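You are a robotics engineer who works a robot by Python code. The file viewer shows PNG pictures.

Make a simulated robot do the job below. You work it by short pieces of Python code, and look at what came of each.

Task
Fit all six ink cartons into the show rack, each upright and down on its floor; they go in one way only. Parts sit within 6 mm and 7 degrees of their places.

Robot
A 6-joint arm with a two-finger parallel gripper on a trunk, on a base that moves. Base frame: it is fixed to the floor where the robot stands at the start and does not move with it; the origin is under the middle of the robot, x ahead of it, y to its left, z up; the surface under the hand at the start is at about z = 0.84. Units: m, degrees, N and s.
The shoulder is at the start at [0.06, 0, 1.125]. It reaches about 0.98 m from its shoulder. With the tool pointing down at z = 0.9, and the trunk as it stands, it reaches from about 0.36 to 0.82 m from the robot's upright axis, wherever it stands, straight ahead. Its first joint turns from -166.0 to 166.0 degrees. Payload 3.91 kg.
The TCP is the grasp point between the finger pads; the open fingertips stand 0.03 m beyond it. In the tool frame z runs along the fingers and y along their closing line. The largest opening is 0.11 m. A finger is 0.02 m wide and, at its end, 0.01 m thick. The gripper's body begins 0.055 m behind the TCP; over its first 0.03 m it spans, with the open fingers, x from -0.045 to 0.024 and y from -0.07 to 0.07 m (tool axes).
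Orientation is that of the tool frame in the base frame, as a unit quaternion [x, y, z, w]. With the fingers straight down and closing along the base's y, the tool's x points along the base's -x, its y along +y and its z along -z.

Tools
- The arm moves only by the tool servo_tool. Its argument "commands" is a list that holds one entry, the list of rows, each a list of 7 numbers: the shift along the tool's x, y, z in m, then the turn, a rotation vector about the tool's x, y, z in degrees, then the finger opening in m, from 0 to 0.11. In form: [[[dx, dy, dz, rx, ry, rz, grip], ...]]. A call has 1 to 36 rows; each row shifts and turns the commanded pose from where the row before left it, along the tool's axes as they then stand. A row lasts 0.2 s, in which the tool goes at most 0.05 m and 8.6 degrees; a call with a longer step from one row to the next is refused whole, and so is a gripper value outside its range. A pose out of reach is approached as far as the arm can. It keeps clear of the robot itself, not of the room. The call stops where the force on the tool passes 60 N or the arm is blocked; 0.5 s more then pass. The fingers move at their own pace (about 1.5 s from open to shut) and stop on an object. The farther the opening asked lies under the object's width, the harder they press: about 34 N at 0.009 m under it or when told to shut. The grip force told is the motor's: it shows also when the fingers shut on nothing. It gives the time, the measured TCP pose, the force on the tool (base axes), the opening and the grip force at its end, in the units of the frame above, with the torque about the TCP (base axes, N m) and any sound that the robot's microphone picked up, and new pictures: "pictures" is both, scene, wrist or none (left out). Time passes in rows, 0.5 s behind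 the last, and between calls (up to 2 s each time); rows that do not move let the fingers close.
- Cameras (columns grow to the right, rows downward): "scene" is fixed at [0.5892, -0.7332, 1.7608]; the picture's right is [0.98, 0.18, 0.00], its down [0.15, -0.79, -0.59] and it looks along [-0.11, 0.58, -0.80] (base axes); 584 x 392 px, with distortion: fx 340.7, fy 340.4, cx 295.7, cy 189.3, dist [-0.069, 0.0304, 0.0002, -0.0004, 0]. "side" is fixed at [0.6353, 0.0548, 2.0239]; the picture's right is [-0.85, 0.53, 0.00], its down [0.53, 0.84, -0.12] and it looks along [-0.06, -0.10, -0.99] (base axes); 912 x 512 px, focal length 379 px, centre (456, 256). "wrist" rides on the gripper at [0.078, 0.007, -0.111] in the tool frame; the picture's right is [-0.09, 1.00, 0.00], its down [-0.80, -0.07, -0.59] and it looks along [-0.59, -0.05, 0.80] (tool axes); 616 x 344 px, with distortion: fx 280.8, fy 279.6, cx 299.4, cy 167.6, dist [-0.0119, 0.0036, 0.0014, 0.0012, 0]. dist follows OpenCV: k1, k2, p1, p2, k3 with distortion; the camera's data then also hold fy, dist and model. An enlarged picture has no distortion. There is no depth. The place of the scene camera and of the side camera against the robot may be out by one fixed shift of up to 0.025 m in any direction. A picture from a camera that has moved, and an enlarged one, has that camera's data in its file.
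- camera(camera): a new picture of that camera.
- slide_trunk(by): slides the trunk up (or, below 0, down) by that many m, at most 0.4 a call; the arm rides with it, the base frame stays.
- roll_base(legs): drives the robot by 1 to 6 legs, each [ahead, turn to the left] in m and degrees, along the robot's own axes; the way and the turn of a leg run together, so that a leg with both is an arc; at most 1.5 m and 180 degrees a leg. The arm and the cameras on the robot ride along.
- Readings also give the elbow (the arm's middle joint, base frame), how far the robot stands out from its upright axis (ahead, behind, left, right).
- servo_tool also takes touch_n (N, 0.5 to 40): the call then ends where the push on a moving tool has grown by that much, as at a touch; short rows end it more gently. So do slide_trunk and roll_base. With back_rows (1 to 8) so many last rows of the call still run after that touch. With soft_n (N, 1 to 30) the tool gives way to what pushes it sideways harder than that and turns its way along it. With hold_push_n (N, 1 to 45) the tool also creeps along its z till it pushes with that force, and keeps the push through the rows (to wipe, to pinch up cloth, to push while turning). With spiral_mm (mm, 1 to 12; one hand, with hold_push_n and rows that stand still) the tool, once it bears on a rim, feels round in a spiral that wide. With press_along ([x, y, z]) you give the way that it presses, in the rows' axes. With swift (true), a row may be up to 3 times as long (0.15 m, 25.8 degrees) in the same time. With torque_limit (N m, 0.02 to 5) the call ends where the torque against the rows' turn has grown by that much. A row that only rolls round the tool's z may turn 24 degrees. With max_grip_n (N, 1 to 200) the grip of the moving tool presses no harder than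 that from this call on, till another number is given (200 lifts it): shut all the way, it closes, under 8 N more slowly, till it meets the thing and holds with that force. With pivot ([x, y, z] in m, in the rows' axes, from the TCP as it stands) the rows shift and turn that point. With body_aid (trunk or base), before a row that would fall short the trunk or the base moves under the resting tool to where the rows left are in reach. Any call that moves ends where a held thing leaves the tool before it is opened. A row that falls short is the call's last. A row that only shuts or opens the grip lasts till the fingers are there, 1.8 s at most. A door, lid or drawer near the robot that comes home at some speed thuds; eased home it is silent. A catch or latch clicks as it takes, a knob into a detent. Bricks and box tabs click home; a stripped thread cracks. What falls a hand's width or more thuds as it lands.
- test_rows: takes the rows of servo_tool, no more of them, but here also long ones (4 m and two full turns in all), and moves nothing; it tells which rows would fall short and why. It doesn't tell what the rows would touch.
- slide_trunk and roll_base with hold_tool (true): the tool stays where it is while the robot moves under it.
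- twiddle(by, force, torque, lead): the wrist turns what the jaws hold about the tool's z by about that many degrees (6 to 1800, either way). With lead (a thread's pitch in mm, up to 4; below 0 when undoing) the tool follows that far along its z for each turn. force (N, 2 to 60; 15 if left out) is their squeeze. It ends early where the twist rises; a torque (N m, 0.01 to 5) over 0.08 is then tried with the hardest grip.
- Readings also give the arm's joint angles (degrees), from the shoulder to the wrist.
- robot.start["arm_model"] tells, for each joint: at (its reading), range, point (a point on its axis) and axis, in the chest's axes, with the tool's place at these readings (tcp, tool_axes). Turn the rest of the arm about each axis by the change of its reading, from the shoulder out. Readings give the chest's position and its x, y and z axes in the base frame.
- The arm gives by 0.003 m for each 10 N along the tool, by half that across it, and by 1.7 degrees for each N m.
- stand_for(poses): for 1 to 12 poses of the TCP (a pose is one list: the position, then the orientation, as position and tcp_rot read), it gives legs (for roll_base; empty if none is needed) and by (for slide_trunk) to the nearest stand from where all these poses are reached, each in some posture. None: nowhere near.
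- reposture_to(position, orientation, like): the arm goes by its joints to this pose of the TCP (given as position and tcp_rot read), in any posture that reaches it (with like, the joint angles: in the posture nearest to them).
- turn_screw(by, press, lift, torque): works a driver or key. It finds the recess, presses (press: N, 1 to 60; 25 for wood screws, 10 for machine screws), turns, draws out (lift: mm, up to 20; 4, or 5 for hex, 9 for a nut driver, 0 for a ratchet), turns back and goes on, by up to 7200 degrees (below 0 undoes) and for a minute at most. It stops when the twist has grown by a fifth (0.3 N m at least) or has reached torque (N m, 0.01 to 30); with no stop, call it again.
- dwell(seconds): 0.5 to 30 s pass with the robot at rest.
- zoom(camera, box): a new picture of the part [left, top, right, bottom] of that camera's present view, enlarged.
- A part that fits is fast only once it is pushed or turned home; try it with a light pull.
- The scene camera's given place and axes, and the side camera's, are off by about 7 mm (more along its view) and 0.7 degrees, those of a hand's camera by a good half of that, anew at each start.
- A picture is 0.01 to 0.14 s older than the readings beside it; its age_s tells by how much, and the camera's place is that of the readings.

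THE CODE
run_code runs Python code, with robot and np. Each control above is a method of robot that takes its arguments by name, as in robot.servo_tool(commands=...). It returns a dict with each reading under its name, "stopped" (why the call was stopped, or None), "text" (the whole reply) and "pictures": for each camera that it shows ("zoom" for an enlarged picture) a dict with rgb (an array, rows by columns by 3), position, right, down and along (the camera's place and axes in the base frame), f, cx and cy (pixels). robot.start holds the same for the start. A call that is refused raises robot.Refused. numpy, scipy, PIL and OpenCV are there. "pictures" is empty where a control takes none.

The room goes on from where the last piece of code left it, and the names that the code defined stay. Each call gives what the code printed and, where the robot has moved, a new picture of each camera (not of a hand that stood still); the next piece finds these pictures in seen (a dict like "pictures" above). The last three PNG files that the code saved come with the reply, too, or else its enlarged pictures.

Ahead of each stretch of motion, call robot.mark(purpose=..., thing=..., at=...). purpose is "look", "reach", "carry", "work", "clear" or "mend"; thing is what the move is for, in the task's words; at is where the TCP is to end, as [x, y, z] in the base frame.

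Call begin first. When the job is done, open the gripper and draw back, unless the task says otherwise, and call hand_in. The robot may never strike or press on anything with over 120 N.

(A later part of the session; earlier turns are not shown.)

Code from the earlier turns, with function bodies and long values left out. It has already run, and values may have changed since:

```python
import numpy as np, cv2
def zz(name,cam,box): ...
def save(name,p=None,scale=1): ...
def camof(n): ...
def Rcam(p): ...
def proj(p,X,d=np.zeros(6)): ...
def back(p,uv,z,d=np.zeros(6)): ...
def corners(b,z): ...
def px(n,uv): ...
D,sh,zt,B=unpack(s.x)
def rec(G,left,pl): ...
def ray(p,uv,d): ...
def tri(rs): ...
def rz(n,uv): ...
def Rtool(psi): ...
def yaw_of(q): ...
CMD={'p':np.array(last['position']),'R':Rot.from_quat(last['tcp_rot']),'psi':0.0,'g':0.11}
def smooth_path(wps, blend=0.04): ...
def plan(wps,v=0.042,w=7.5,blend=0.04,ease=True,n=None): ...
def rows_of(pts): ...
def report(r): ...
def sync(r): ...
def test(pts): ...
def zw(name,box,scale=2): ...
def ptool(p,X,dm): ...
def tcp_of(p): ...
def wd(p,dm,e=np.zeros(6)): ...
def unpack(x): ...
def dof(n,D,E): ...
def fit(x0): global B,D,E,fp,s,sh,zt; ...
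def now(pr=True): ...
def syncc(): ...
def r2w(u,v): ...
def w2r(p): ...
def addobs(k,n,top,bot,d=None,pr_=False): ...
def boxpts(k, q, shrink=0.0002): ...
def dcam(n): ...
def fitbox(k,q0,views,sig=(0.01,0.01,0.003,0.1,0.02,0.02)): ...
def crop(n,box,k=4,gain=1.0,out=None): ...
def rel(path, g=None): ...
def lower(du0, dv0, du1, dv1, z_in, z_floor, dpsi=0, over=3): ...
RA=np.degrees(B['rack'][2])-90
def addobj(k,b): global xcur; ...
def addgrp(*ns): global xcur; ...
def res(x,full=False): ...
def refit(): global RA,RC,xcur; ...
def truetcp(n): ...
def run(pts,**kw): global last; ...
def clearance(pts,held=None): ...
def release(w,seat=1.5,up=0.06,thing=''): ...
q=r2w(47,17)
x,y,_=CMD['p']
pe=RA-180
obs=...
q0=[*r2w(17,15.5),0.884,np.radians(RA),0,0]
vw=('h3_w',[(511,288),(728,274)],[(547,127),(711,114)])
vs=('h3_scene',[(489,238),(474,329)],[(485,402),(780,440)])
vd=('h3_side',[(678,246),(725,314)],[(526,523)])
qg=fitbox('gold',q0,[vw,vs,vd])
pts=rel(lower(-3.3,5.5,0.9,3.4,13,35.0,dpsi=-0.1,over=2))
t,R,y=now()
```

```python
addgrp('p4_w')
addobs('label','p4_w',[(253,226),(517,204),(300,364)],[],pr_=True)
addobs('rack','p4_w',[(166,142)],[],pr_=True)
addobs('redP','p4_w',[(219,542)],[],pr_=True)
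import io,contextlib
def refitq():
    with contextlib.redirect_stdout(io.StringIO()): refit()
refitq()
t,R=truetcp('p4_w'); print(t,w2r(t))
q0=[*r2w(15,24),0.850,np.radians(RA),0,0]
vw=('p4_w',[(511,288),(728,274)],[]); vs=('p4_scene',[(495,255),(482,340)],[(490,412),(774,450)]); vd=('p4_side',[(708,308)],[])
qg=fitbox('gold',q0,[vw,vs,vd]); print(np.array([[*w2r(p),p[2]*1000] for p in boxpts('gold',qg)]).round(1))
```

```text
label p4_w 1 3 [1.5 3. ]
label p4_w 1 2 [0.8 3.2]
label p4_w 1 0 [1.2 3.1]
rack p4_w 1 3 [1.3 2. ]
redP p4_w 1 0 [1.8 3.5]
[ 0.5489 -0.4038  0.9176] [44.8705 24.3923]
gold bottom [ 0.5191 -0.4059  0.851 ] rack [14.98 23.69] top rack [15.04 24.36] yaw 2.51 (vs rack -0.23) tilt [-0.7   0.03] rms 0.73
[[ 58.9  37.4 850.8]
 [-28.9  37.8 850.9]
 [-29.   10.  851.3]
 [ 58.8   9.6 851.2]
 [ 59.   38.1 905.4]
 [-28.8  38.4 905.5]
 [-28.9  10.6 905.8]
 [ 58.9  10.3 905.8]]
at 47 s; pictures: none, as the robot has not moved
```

```python
CMD['p'][2]=0.9172
pts=rel([[0,-0.6,-1.2],[0,-0.6,-2.4],[0,-0.6,-3.3],[0,-0.6,-3.3],[0,-0.6,-3.3]])
r=run(pts); t,R,y=now(); print(w2r(t))
```

```text
t 48.3 stopped None pos [0.5478, -0.4047, 0.9137] yaw -177.36 z-axis [ 0.35 -0.34] F [1.2, -2.6, 0.1] T [-0.06, 0.0, 0.0] w 0.0272 gf 25.7 J [47.7, 42.1, 0.0, 101.7, 0.0, 35.9, 129.7]
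    mean force: [0.82, -2.62, 0.1]
   rows 5 err mm [-0.8 -1.7 -0.2]
cam TCP [ 0.5487 -0.4038  0.9148] yaw -177.44 tilt [ 0.26 -0.18] vs cmd [ 0.1 -0.8  0.9] -0.05
[44.6074 24.4126]
at 48 s; pictures: scene, wrist, side
```

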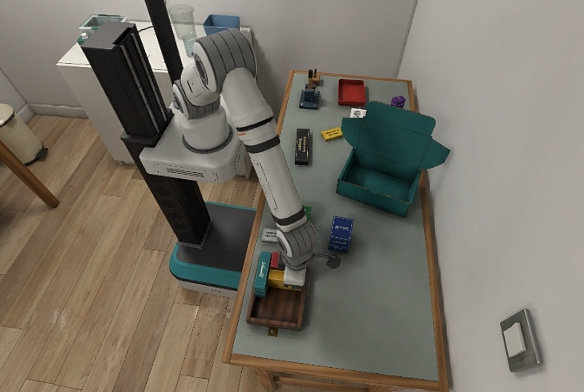

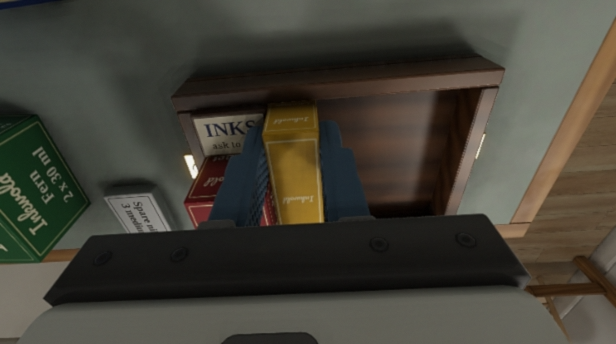

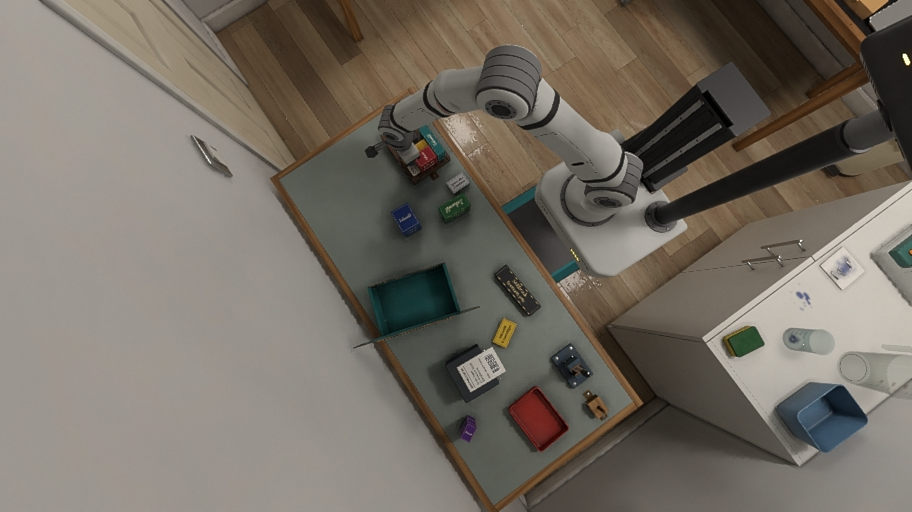

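```python
release(0.036,seat=1.0,up=0.055,thing='gold ink carton')
b=B['green']; psi=np.degrees(b[2])-360; g=b[:2]; zg=zt+b[5]-0.027+0.03
x,y,z=CMD['p']
pts=plan([[x-0.003,y+0.015,0.99,CMD['psi'],0.04],[g[0],g[1]-0.02,0.985,psi,0.066],[*g,0.97,psi,0.066],[*g,0.955,psi,0.066]],v=0.04,blend=[0.02,0.015,0.01])
pts=np.vstack([pts,[[*g,zz_,psi,0.064] for zz_ in(0.937,0.919,zg+0.004,zg,zg)],[*g,zg,psi,0.0]]); print(pts); test(pts)
robot.mark(purpose='reach',thing='green ink carton',at=[*g,zg])
r=run(pts,max_grip_n=22); now()
zw('g3_w',[110,20,490,234]); zz('s3_scene','scene',[215,240,345,327]); save('s3_scene',scale=2)
```

```text
t 50.6 stopped None pos [0.5486, -0.4044, 0.9673] yaw -177.25 z-axis [0.11 0.23] F [-0.1, 0.0, -0.5] T [-0.02, 0.03, 0.02] w 0.0362 gf 0.0 J [47.7, 37.0, 0.0, 100.8, 0.4, 42.3, 129.3]
   rows 7 err mm [-0.  -1.4 -0.6]
[[   0.5471   -0.3955    0.9789 -177.3877    0.038 ]
 [   0.5417   -0.3705    0.9895 -177.8499    0.0426]
 [   0.5332   -0.3331    0.9884 -178.8382    0.0483]
 [   0.5248   -0.2957    0.9873 -179.8272    0.054 ]
 [   0.5163   -0.2583    0.9862 -180.8161    0.0597]
 [   0.5082   -0.2209    0.9841 -181.7665    0.0651]
 [   0.5069   -0.1979    0.9682 -181.9171    0.066 ]
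 [   0.5069   -0.1966    0.955  -181.9171    0.066 ]
 [   0.5069   -0.1966    0.937  -181.9171    0.064 ]
 [   0.5069   -0.1966    0.919  -181.9171    0.064 ]
 [   0.5069   -0.1966    0.9089 -181.9171    0.064 ]
 [   0.5069   -0.1966    0.9049 -181.9171    0.064 ]
 [   0.5069   -0.1966    0.9049 -181.9171    0.064 ]
 [   0.5069   -0.1966    0.9049 -181.9171    0.    ]]
every row is in reach
t 54.7 stopped None pos [0.5057, -0.1967, 0.9056] yaw 178.28 z-axis [-0.35 -0.11] F [0.6, -0.2, 0.4] T [0.01, -0.01, 0.02] w 0.0434 gf 20.0 J [31.0, 30.1, 0.0, 132.3, -0.7, 17.8, 151.5]
    mean force: [-0.02, 0.03, 0.22]
   rows 14 err mm [-1.2 -0.1  0.7]
cam TCP [ 0.5065 -0.1965  0.9039] yaw -181.81 tilt [-0.26 -0.17] vs cmd [-0.4  0.2 -1. ] 0.11
at 55 s; pictures: scene, wrist, side, g3_w.png, s3_scene.png
```

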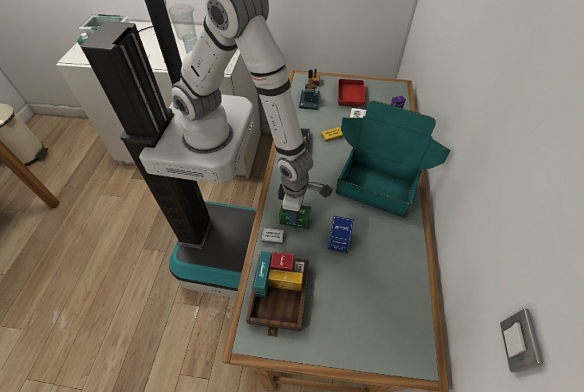

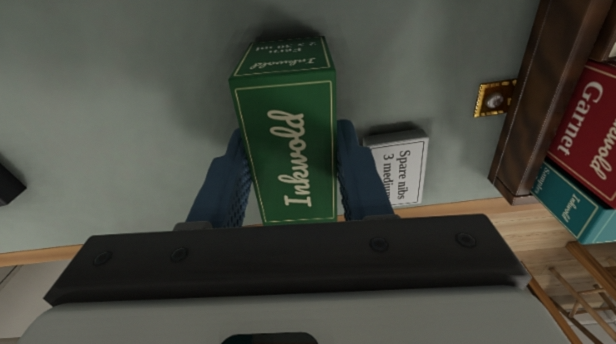

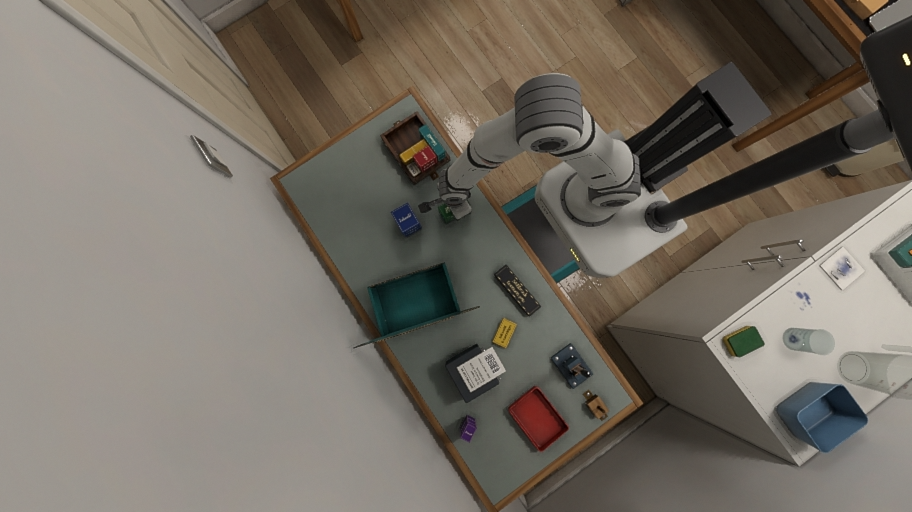

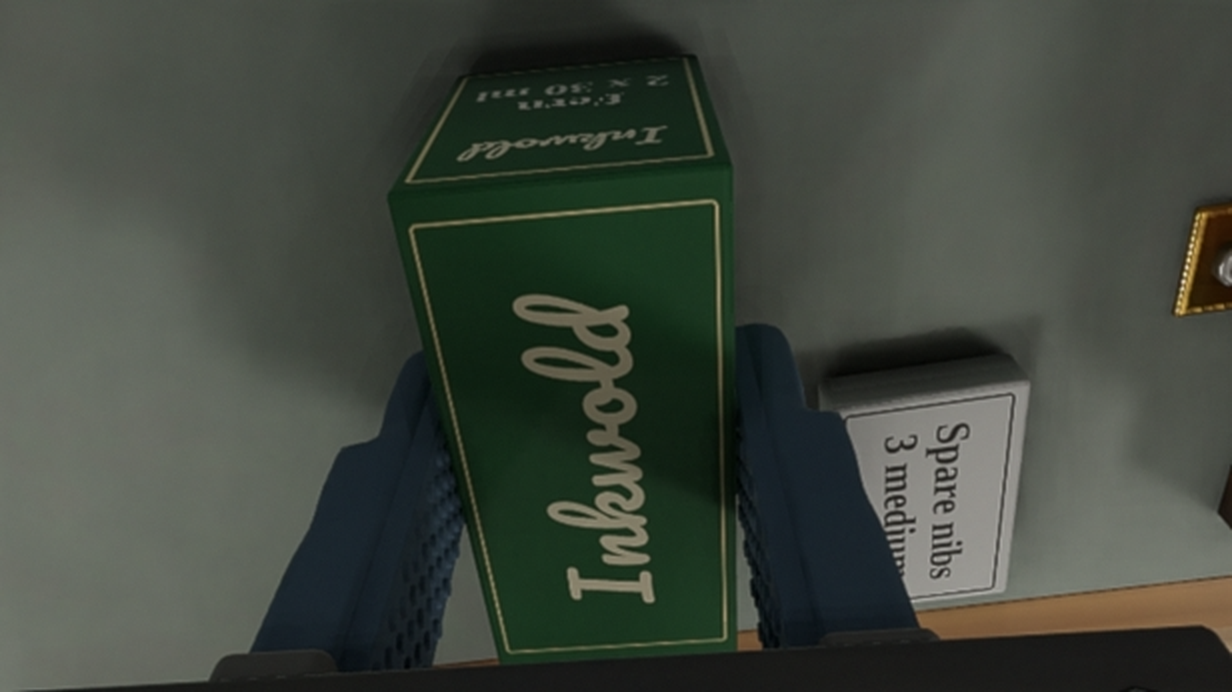

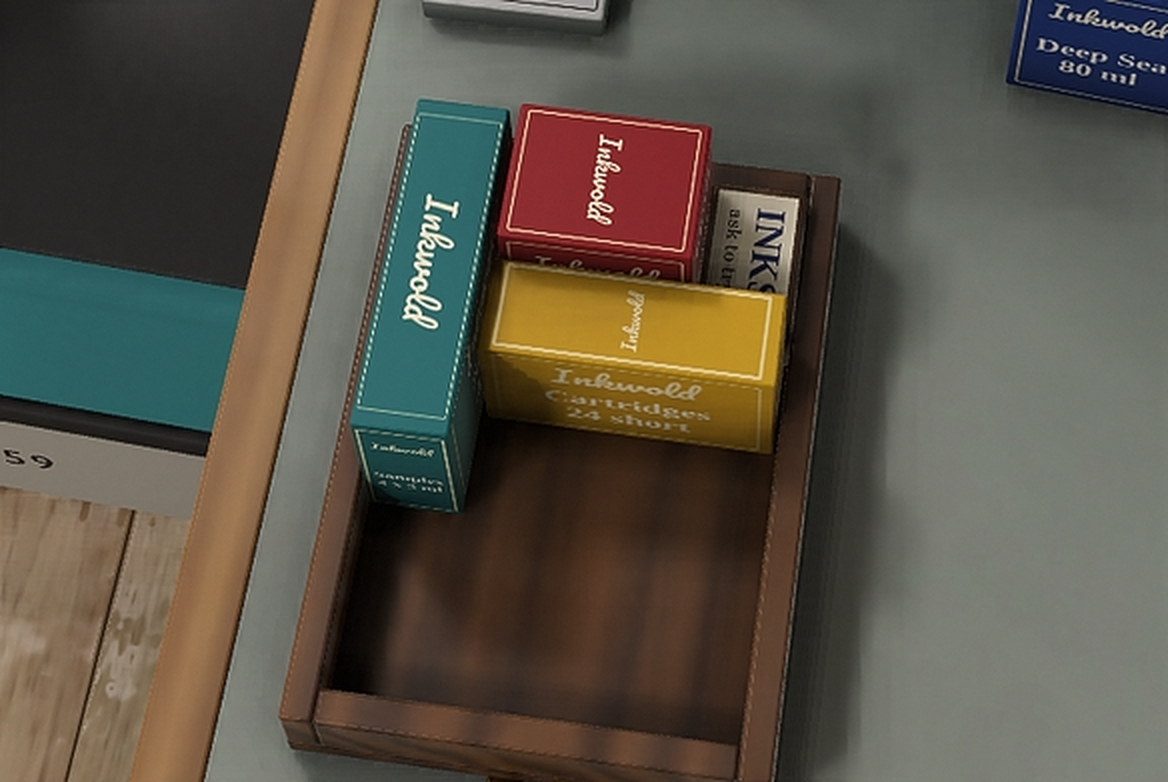

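```python
q=r2w(34,-40.5); x,y,_=CMD['p']; pe=RA-90
pts=plan([[x,y,1.015,CMD['psi'],0],[q[0]-0.003,q[1]+0.025,1.015,pe,0],[*q,1.008,pe,0],[*q,0.992,pe,0]],blend=[0.05,0.012,0.01],v=0.042,w=8)
pts=np.vstack([pts,[[*q,z,pe,0] for z in(0.976,0.96,0.949)]]); print(pts); test(pts)
robot.mark(purpose='carry',thing='green ink carton',at=[*r2w(37.7,-37.5),0.913])
r=run(pts); now()
zw('h4_w',[110,20,490,234]); zz('h4_scene','scene',[215,255,345,342]); save('h4_scene',scale=2); zz('h4_side','side',[345,105,497,190]); save('h4_side',scale=1.5)
```

```text
[[   0.5069   -0.1966    0.9189 -181.9171    0.    ]
 [   0.5069   -0.1966    0.9489 -181.9171    0.    ]
 [   0.5074   -0.2004    0.9885 -180.4918    0.    ]
 [   0.5098   -0.2197    1.0099 -173.0827    0.    ]
 [   0.5123   -0.2397    1.0147 -165.4595    0.    ]
 [   0.5148   -0.2596    1.015  -157.8363    0.    ]
 [   0.5174   -0.2795    1.015  -150.2131    0.    ]
 [   0.5199   -0.2995    1.015  -142.5899    0.    ]
 [   0.5224   -0.3194    1.015  -134.9666    0.    ]
 [   0.5249   -0.3393    1.015  -127.3434    0.    ]
 [   0.5274   -0.3592    1.015  -119.7202    0.    ]
 [   0.53     -0.3792    1.015  -112.097     0.    ]
 [   0.5325   -0.3991    1.015  -104.4738    0.    ]
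 [   0.535    -0.419     1.015   -96.8505    0.    ]
 [   0.5377   -0.4403    1.0146  -89.2273    0.    ]
 [   0.541    -0.4675    1.0057  -87.264     0.    ]
 [   0.5412   -0.4691    0.992   -87.264     0.    ]
 [   0.5412   -0.4691    0.976   -87.264     0.    ]
 [   0.5412   -0.4691    0.96    -87.264     0.    ]
 [   0.5412   -0.4691    0.949   -87.264     0.    ]]
every row is in reach
t 59.1 stopped None pos [0.5406, -0.4689, 0.9482] yaw -87.57 z-axis [-0.4  -0.09] F [0.7, 0.1, -1.3] T [0.01, 0.01, 0.01] w 0.0434 gf 20.2 J [52.2, 43.8, 0.0, 91.0, -0.5, 45.3, 35.6]
   rows 20 err mm [-0.6  0.2 -0.8]
cam TCP [ 0.5424 -0.4693  0.9487] yaw -87.56 tilt [-0.37 -0.17] vs cmd [ 1.2 -0.2 -0.3] -0.3
at 59 s; pictures: scene, wrist, side, h4_w.png, h4_scene.png, h4_side.png
```

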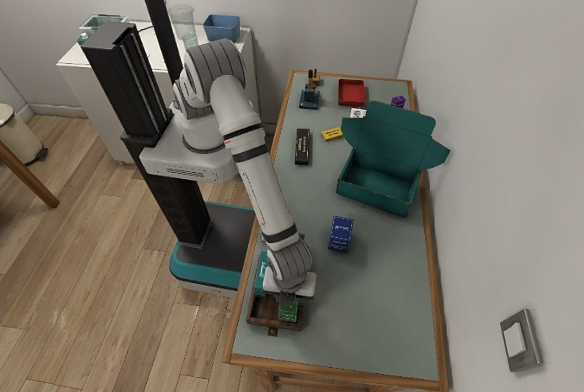

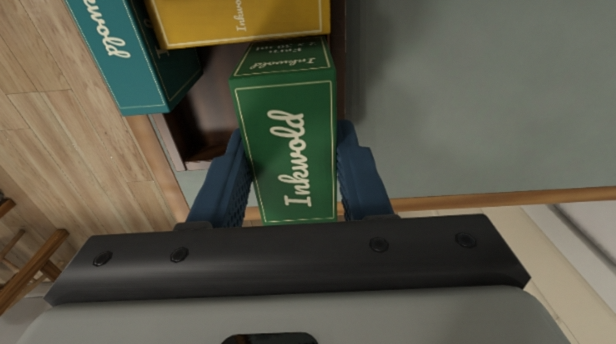

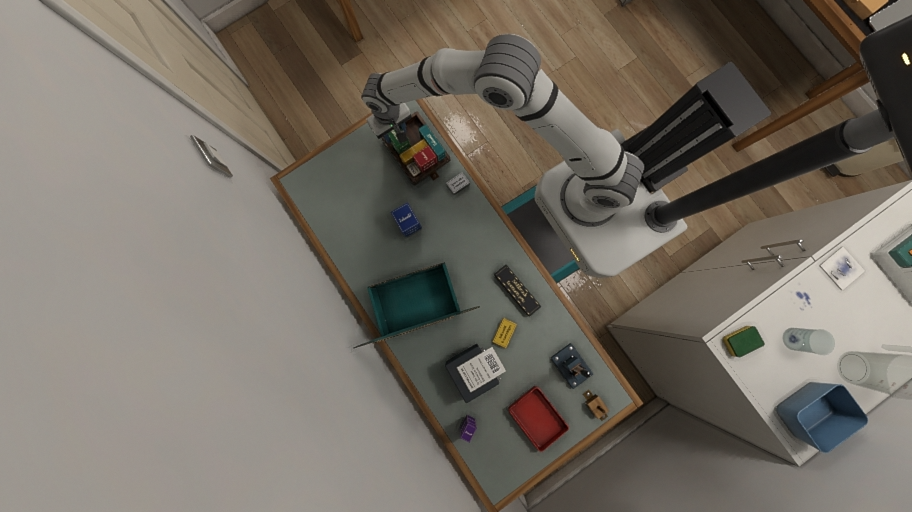

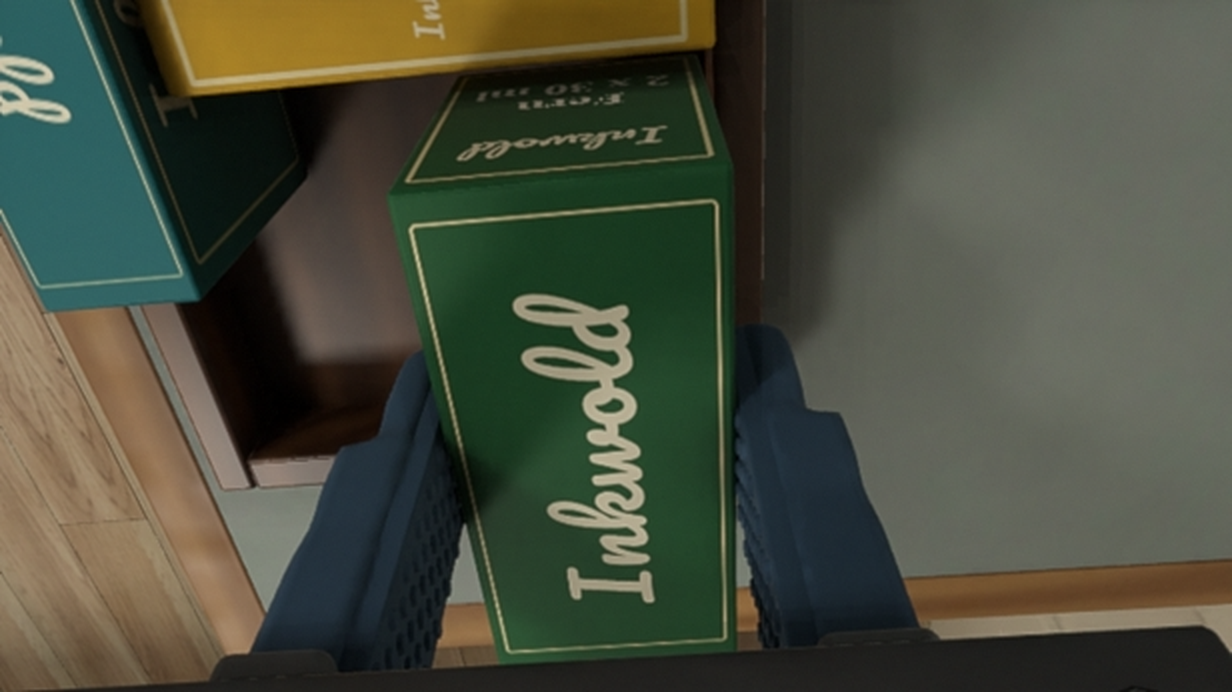

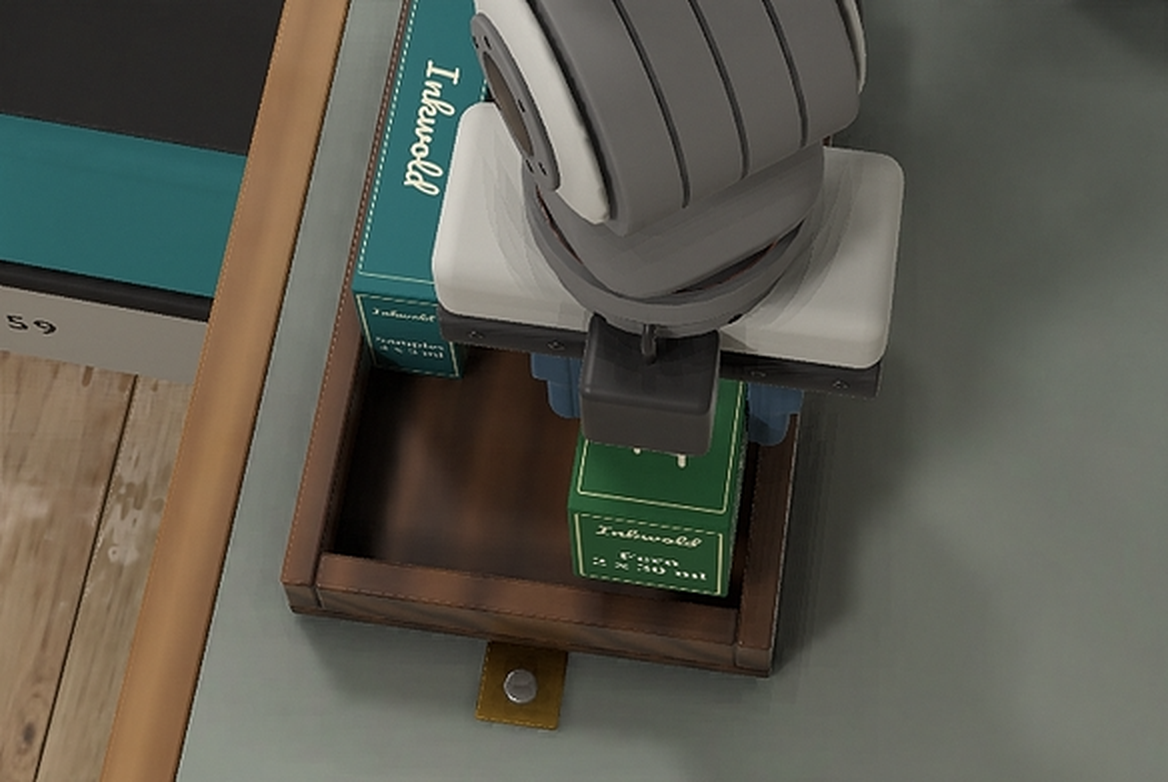

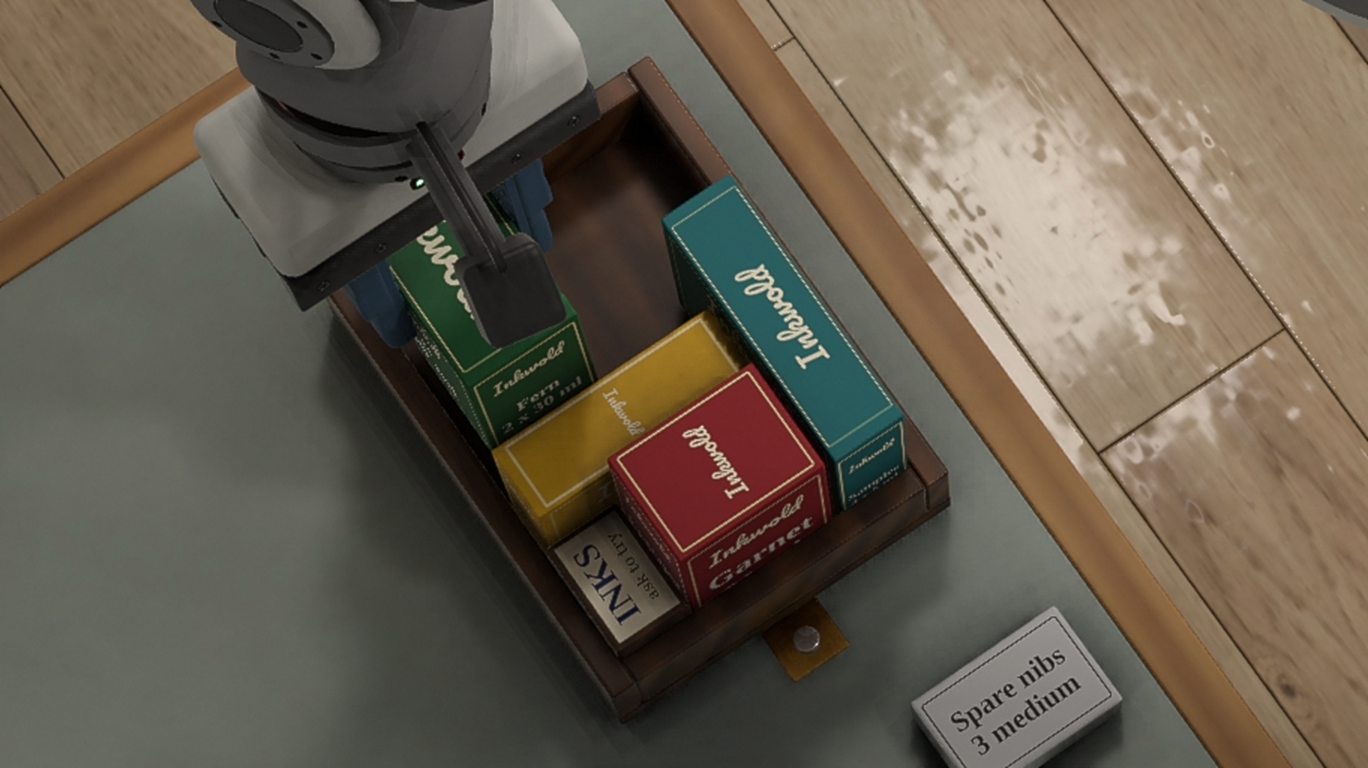

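```python
addgrp('h4_w'); addobj('goldP',[*r2w(14.5,24),np.radians(RA),0.088,0.028,0.0627])
addobs('goldP','s3_scene',[(494,259),(787,295),(778,388),(480,345)],[],pr_=True)
addobs('goldP','h4_side',[(492,451),(707,310)],[],pr_=True)
addobs('goldP','h4_w',[(170,98),(715,47)],[],pr_=True)
addobs('tealP','h4_w',[(47,312),(197,302)],[],pr_=True)
addobs('rack','h4_w',[(221,490)],[],pr_=True)
addobs('inner','h4_w',[(247,460)],[],pr_=True)
refit()
t,R=truetcp('h4_w'); print(t,w2r(t))
q0=[*r2w(34.5,-40.5),0.885,np.radians(RA+90),0,0]
vw=('h4_w',[(388,195),(733,165)],[(460,76),(695,53)]); vs=('h4_scene',[(568,506),(733,529)],[(576,576),(727,597)]); vd=('h4_side',[(463,381),(576,311)],[])
fitbox('green',q0,[vw]); fitbox('green',q0,[vs,vd]); qg=fitbox('green',q0,[vw,vs,vd])
print(np.array([[*w2r(p),p[2]*1000] for p in boxpts('green',qg)]).round(1))
for k in('tealP','goldP','inner'): print(k,np.array([w2r(p) for p in corners(B[k],0)]).round(1).tolist())
```

```text
goldP s3_scene 1 1 [ 0.2 -0.9]
goldP s3_scene 1 0 [ 0.  -0.8]
goldP s3_scene 1 3 [-1.1 -2. ]
goldP s3_scene 1 2 [-1.1  0.6]
goldP h4_side 1 3 [0.2 1.1]
goldP h4_side 1 2 [ 1.3 -0.6]
goldP h4_w 1 2 [ 1.1 -1.1]
goldP h4_w 1 3 [ 0.9 -1.9]
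tealP h4_w 1 1 [-1.2 -0.9]
tealP h4_w 1 2 [ 1.5 -2. ]
rack h4_w 1 1 [2.  0.4]
inner h4_w 1 1 [1.  0.3]
side [ 0.0132 -0.0104 -0.0198] [ 0.0907 -0.2321  0.1128]
scene [ 0.0146 -0.013  -0.0144] [ 0.5296 -0.096  -0.2752]
w [0.0028 0.0038 0.0032] [ 0.2241  0.0056 -0.0985]
zt 0.8405552145574327 fp [0.0097 0.0007 0.0297]
[[ 0.36 -0.21 -0.45  0.03  0.03 -0.04]
 [ 0.52  0.32  0.38 -0.06 -0.09  0.07]
 [-0.07  0.6   0.5   0.01 -0.01  0.02]
 [-1.09  0.23 -0.35 -0.01  0.01 -0.05]
 [ 0.01 -1.98 -0.25  0.02  0.03  0.01]
 [-0.11  0.08 -0.28 -0.   -0.01  0.01]
 [-0.11  0.27 -0.29 -0.01  0.01  0.05]
 [ 0.27 -0.08  0.28  0.   -0.02 -0.07]
 [-0.63 -0.38  0.43 -0.    0.01  0.  ]
 [ 0.46  0.22  0.12 -0.02 -0.01  0.02]]
teal [ 0.7371 -0.3529] 153.31 [102.8  27.9  64.3]
blue [ 0.6491 -0.2413] 87.82 [72.9 58.  71.3]
green [ 0.5068 -0.1967] 178.08 [87.7 43.  61.4]
red [ 0.431  -0.0433] 67.95 [57.8 42.7 68.9]
purple [0.8122 0.3654] 30.64 [43.  27.8 80.2]
gold [0.8051 0.4399] 14.19 [87.9 27.9 54.7]
rack [ 0.5052 -0.4303] 92.72 [184.9 139.7  30.1]
inner [ 0.5051 -0.4304] 92.62 [166.5 119.7  30.4]
post [ 0.5476 -0.3675] 92.58 [44.2 28.9 37. ]
label [ 0.5477 -0.3678] 92.64 [40.2 25.2 37.3]
redP [ 0.5033 -0.3693] 2.52 [57.4 42.6 76.7]
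tealP [ 0.4577 -0.4021] 92.51 [102.3  27.8  72.9]
goldP [ 0.5189 -0.4061] 2.57 [87.7 27.3 63.4]
rms 0.7562992493963852
('red', 'gr_scene', 1, np.int64(2)) [-2.3601  1.7014]
('rack', 'h1_w', 0, 0) [ 2.3215 -1.056 ]
('redP', 'r1_side', 1, 0) [-2.8835  1.2247]
('redP', 'h2_side', 1, 0) [-2.8835  1.2247]
('goldP', 's3_scene', 1, 3) [-1.1032 -2.9777]
('red2_w', -1, 1, (957, 640)) [-0.3616 -2.8316]
[ 0.5429 -0.4692  0.9488] [ 35.8463 -40.6266]
green bottom [ 0.5425 -0.4674  0.8837] rack [ 35.55 -38.87] top rack [ 36.07 -39.16] yaw 92.58 (vs rack -0.14) tilt [0.24 0.49] rms 0.66
green bottom [ 0.5426 -0.4691  0.8862] rack [ 35.58 -40.59] top rack [ 35.76 -40.28] yaw 92.47 (vs rack -0.25) tilt [-0.3   0.16] rms 1.07
green bottom [ 0.5423 -0.4676  0.8834] rack [ 35.34 -39.07] top rack [ 35.91 -39.35] yaw 92.44 (vs rack -0.27) tilt [0.24 0.54] rms 2.15
[[ 14.2   4.9 883.8]
 [ 13.7 -82.9 883.4]
 [ 56.5 -83.1 883. ]
 [ 57.    4.7 883.4]
 [ 14.7   4.6 945.4]
 [ 14.3 -83.1 945. ]
 [ 57.1 -83.4 944.6]
 [ 57.5   4.4 945. ]]
tealP [[-59.8, 81.6], [-60.2, -20.7], [-32.4, -20.8], [-32.0, 81.5]]
goldP [[58.8, 37.0], [-28.9, 37.3], [-29.0, 10.0], [58.7, 9.8]]
inner [[-59.8, 83.2], [-60.1, -83.3], [59.7, -83.5], [59.9, 83.0]]
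at 59 s; pictures: none, as the robot has not moved
```

```python
pts=rel(lower(0,3.1,1.7,-0.9,13,35.8,dpsi=0.25,over=1.5))
r=run(pts,touch_n=6); t,R,y=now(); print(w2r(t))
zw('p5_w',[110,20,490,234]); zz('p5_scene','scene',[215,255,345,342]); save('p5_scene',scale=2); zz('p5_side','side',[345,105,497,190]); save('p5_side',scale=1.5)
```

```text
t 61.5 stopped None pos [0.5419, -0.4681, 0.9132] yaw -86.92 z-axis [ 0.09 -0.24] F [-0.4, 0.2, 2.4] T [-0.14, 0.03, -0.04] w 0.0434 gf 20.3 J [52.2, 46.9, 0.0, 91.7, 0.0, 41.2, 34.9]
   rows 11 err mm [-0.9 -1.3  1. ]
cam TCP [ 0.5417 -0.4668  0.9138] yaw -87.04 tilt [ 0.14 -0.12] vs cmd [-1.1  0.   1.6] -0.03
[ 34.769  -38.2048]
at 62 s; pictures: scene, wrist, side, p5_w.png, p5_scene.png, p5_side.png
```

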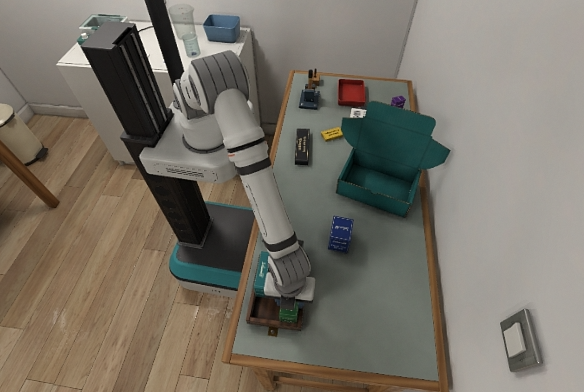

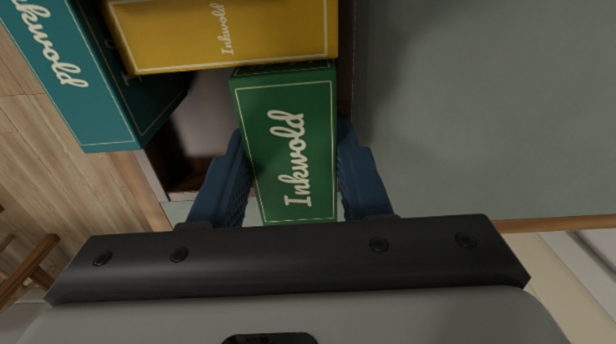

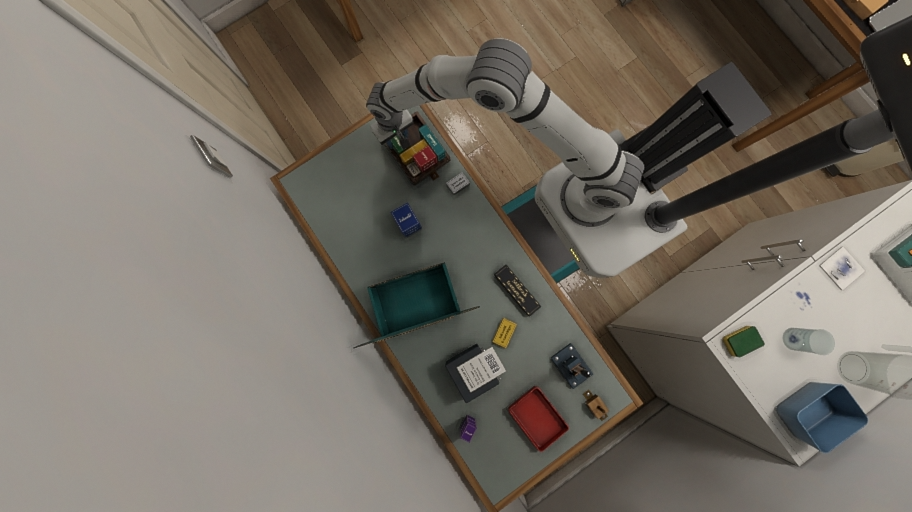

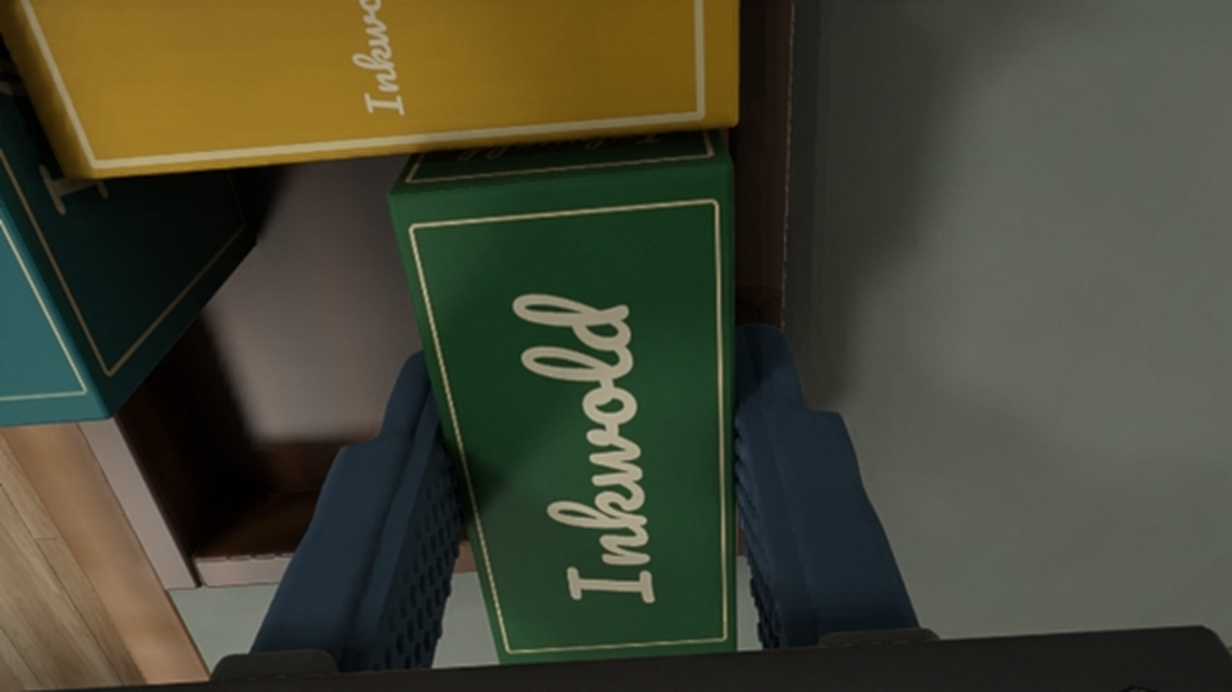

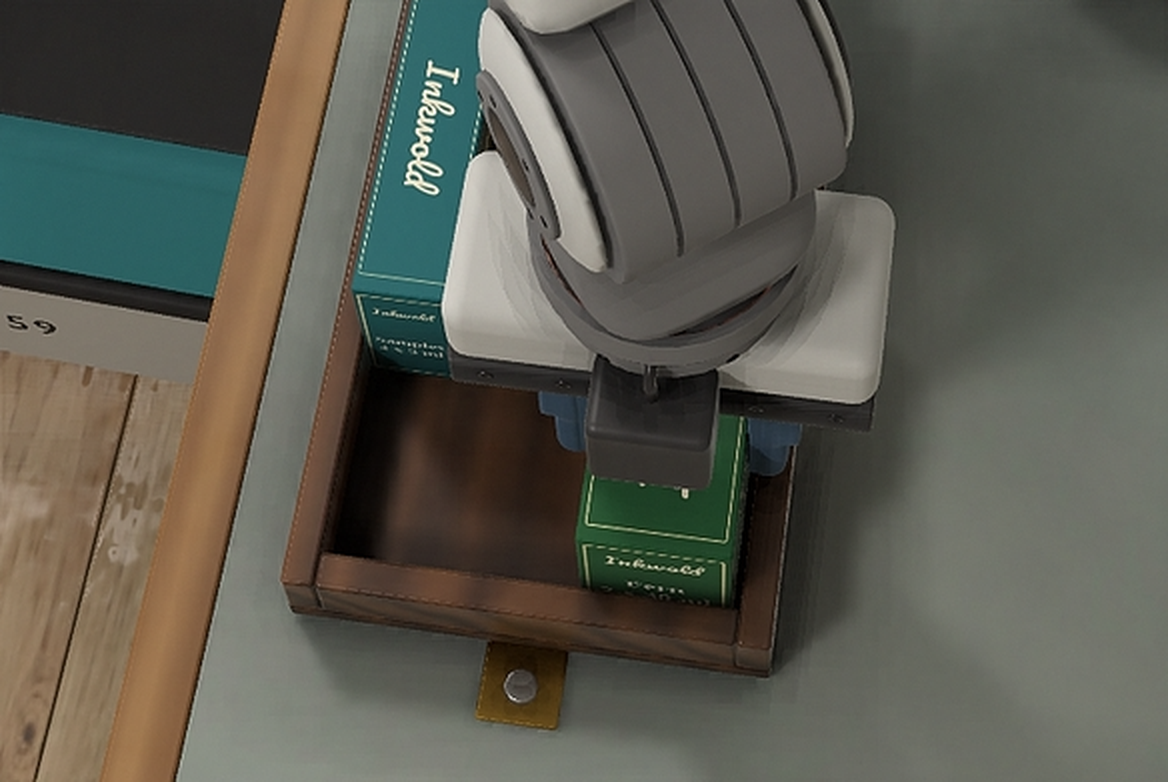

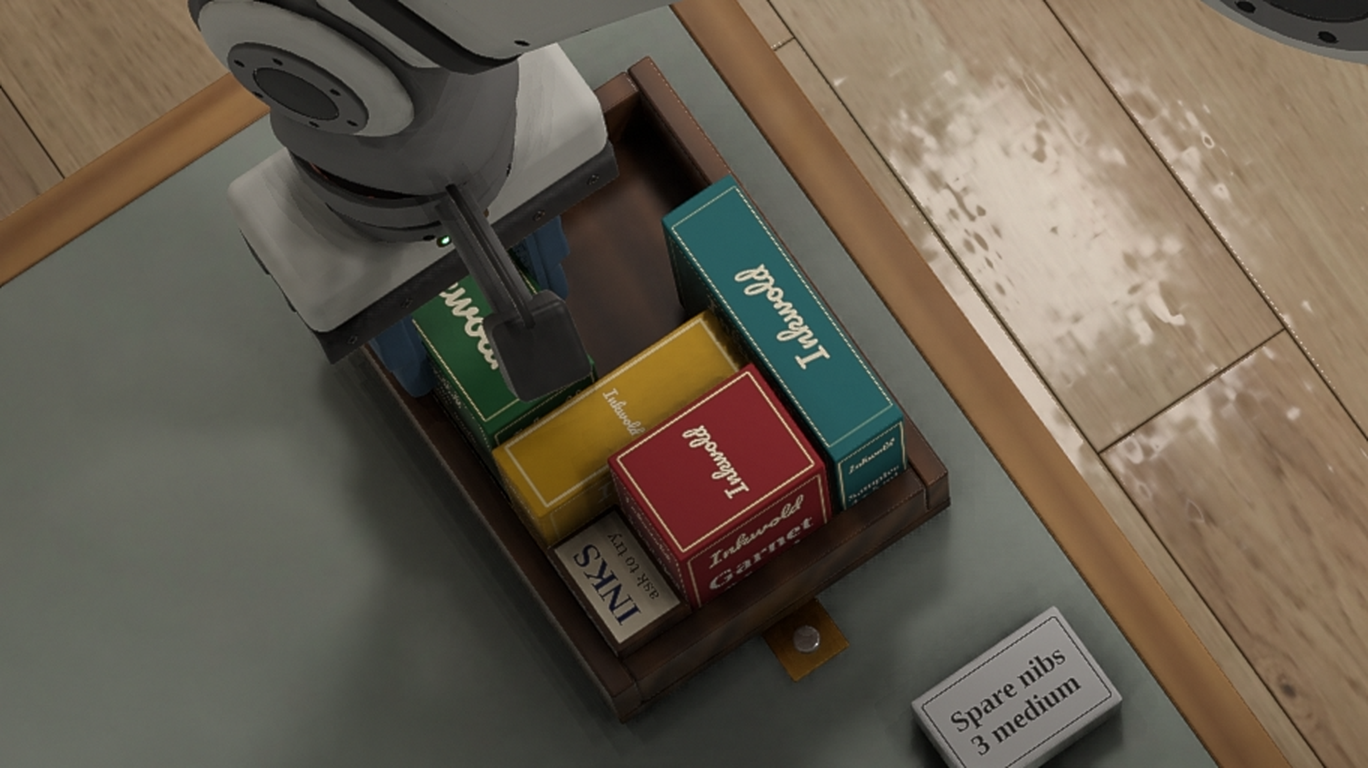

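```python
addgrp('p5_w')
addobs('goldP','p5_w',[(69,181),(738,126)],[],pr_=True)
addobs('tealP','p5_w',[(108,419)],[],pr_=True)
addobs('rack','p5_w',[(165,590)],[],pr_=True)
addobs('inner','p5_w',[(192,558)],[],pr_=True)
refitq(); t,R=truetcp('p5_w'); print(t,w2r(t))
q0=[*r2w(37,-37.5),0.849,np.radians(RA+90),0,0]
vw=('p5_w',[(388,195),(733,165)],[]); vs=('p5_scene',[(576,537),(735,559)],[])
qg=fitbox('green',q0,[vw,vs],sig=(0.01,0.01,0.001,0.1,0.004,0.004))
print(np.array([[*w2r(p),p[2]*1000] for p in boxpts('green',qg)]).round(1))
```

```text
goldP p5_w 1 2 [3.3 0.3]
goldP p5_w 1 3 [4.9 0.5]
tealP p5_w 1 2 [3.4 0.7]
rack p5_w 1 1 [2.3 0.3]
inner p5_w 1 1 [2.1 0.7]
[ 0.5427 -0.4668  0.9141] [ 35.8757 -38.2796]
green bottom [ 0.5427 -0.4654  0.849 ] rack [ 36.01 -36.86] top rack [ 36.04 -36.89] yaw 92.96 (vs rack 0.26) tilt [0.03 0.03] rms 0.80
[[ 14.4   6.9 849.1]
 [ 14.8 -80.9 849. ]
 [ 57.6 -80.7 849. ]
 [ 57.2   7.1 849.1]
 [ 14.4   6.9 910.7]
 [ 14.8 -80.9 910.6]
 [ 57.6 -80.7 910.6]
 [ 57.2   7.1 910.7]]
at 62 s; pictures: none, as the robot has not moved
```

```python
pts=rel([[1.2,-0.3,0.5,-0.1],[2.4,-0.6,0.5,-0.2],[2.9,-0.6,0.3,-0.2],[2.9,-0.6,0.3,-0.2],[2.9,-0.6,0.3,-0.2]])
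r=run(pts); t,R,y=now(); print(w2r(t))
zw('p6_w',[110,20,490,234]); zz('p6_scene','scene',[215,255,345,342]); save('p6_scene',scale=2)
```

```text
t 62.6 stopped None pos [0.5441, -0.467, 0.9133] yaw -86.92 z-axis [ 0.09 -0.4 ] F [-1.0, -0.8, 2.4] T [-0.11, 0.03, -0.06] w 0.0434 gf 20.5 J [51.9, 47.0, 0.0, 91.4, -0.1, 41.3, 35.2]
    mean force: [-1.42, 0.46, 2.77]
   rows 5 err mm [-1.6  0.3  0.8]
cam TCP [ 0.5456 -0.4666  0.9138] yaw -86.98 tilt [ 0.09 -0.21] vs cmd [-0.1  0.7  1.3] 0.23
[ 38.7934 -38.1463]
at 63 s; pictures: scene, wrist, side, p6_w.png, p6_scene.png
```

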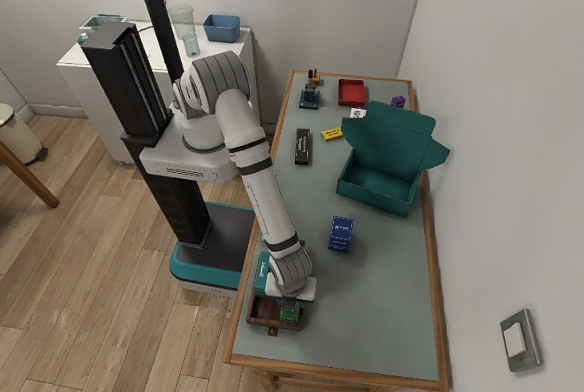

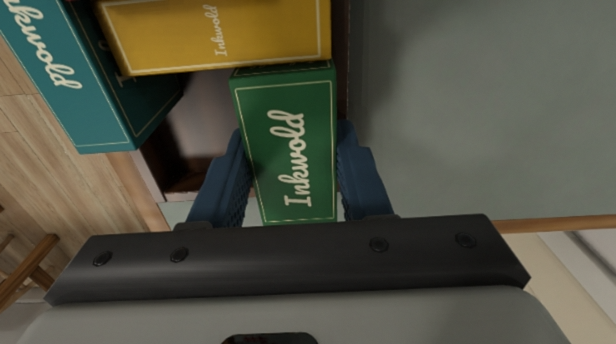

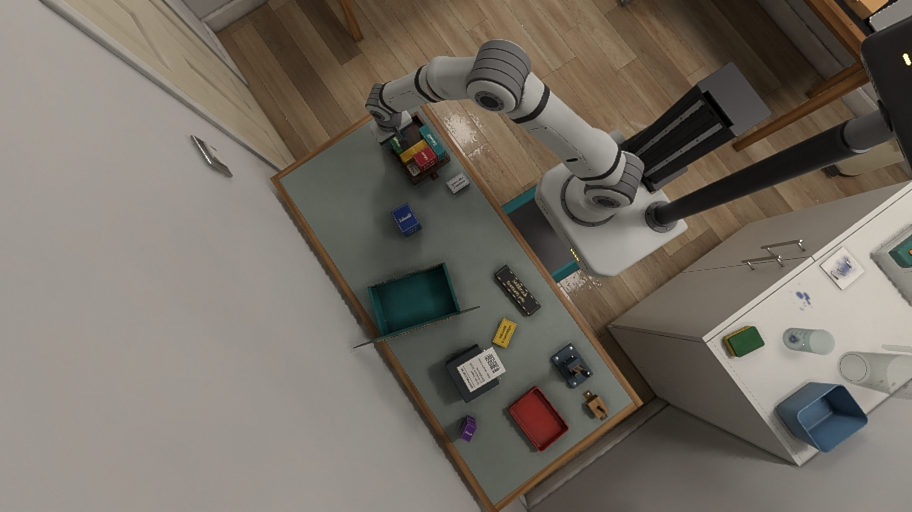

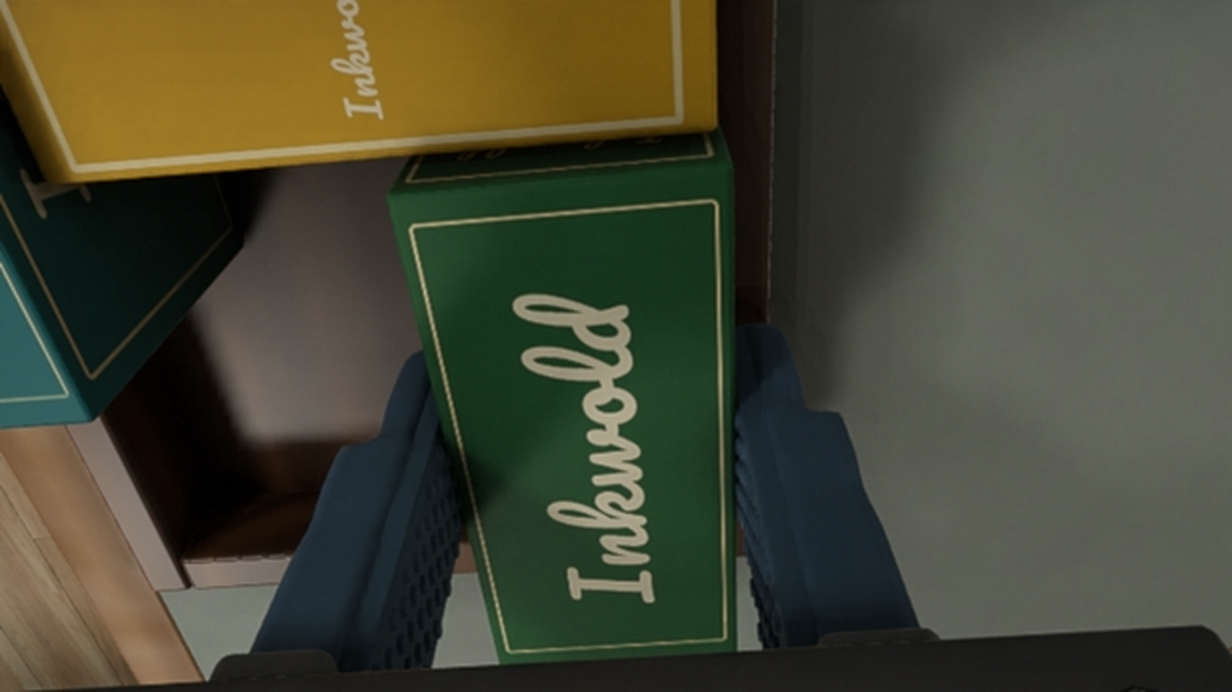

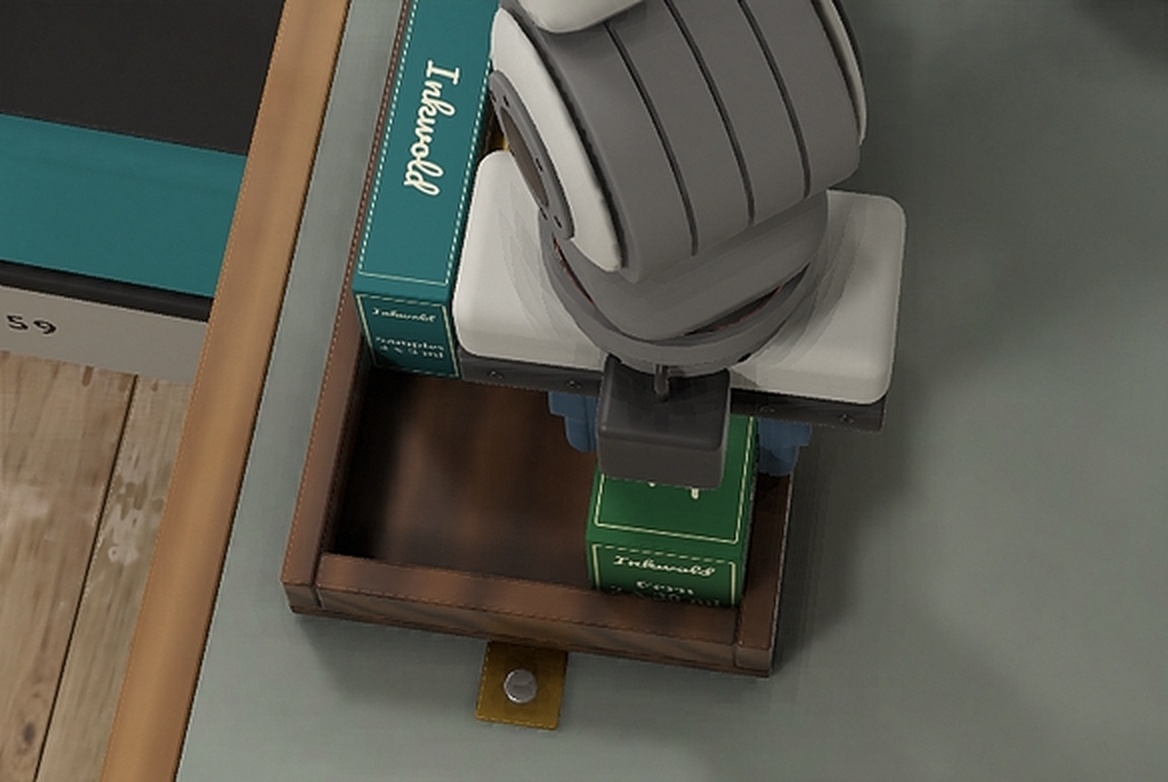

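```python
release(0.053,seat=0,up=0.055,thing='green ink carton')
b=B['blue']; psi=np.degrees(b[2])-180; a=np.radians(psi); g=b[:2]+0.008*np.array([np.cos(a),np.sin(a)]); zg=zt+b[5]-0.027+0.03
x,y,z=CMD['p']
pts=plan([[x+0.008,y+0.014,0.992,CMD['psi'],0.056],[g[0]-0.008,g[1]-0.018,0.992,psi,0.08],[*g,0.98,psi,0.08],[*g,0.965,psi,0.08]],v=0.04,blend=[0.02,0.015,0.01])
pts=np.vstack([pts,[[*g,zz_,psi,0.078] for zz_ in(0.947,0.929,zg+0.004,zg,zg)],[*g,zg,psi,0.0]]); test(pts)
robot.mark(purpose='reach',thing='blue ink carton',at=[*g,zg])
r=run(pts,max_grip_n=25); now()
zw('b3_w',[110,20,490,234]); zz('s4_scene','scene',[215,245,345,332]); save('s4_scene',scale=2); zz('s4_side','side',[345,105,497,190]); save('s4_side',scale=1.5)
```

```text
t 64.7 stopped None pos [0.5446, -0.4665, 0.9684] yaw -86.92 z-axis [ 0.08 -0.08] F [0.5, -0.2, 0.0] T [0.01, -0.03, 0.01] w 0.0534 gf 0.1 J [52.0, 42.0, 0.0, 90.8, 0.0, 47.0, 35.0]
   rows 5 err mm [-1.1  0.8  0.9]
every row is in reach
t 69.0 stopped None pos [0.6481, -0.2487, 0.915] yaw -92.11 z-axis [-0.32  0.01] F [-0.4, 0.5, 1.3] T [-0.02, -0.01, 0.01] w 0.0583 gf 20.0 J [28.0, 40.9, 0.0, 104.5, 0.0, 34.9, 64.2]
    mean force: [0.18, -0.04, 0.3]
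   rows 15 err mm [-0.6  0.6  0.2]
cam TCP [ 0.6491 -0.2467  0.9147] yaw -92.12 tilt [-0.32  0.2 ] vs cmd [ 0.4  2.6 -0.1] 0.06
at 69 s; pictures: scene, wrist, side, b3_w.png, s4_scene.png, s4_side.png
```

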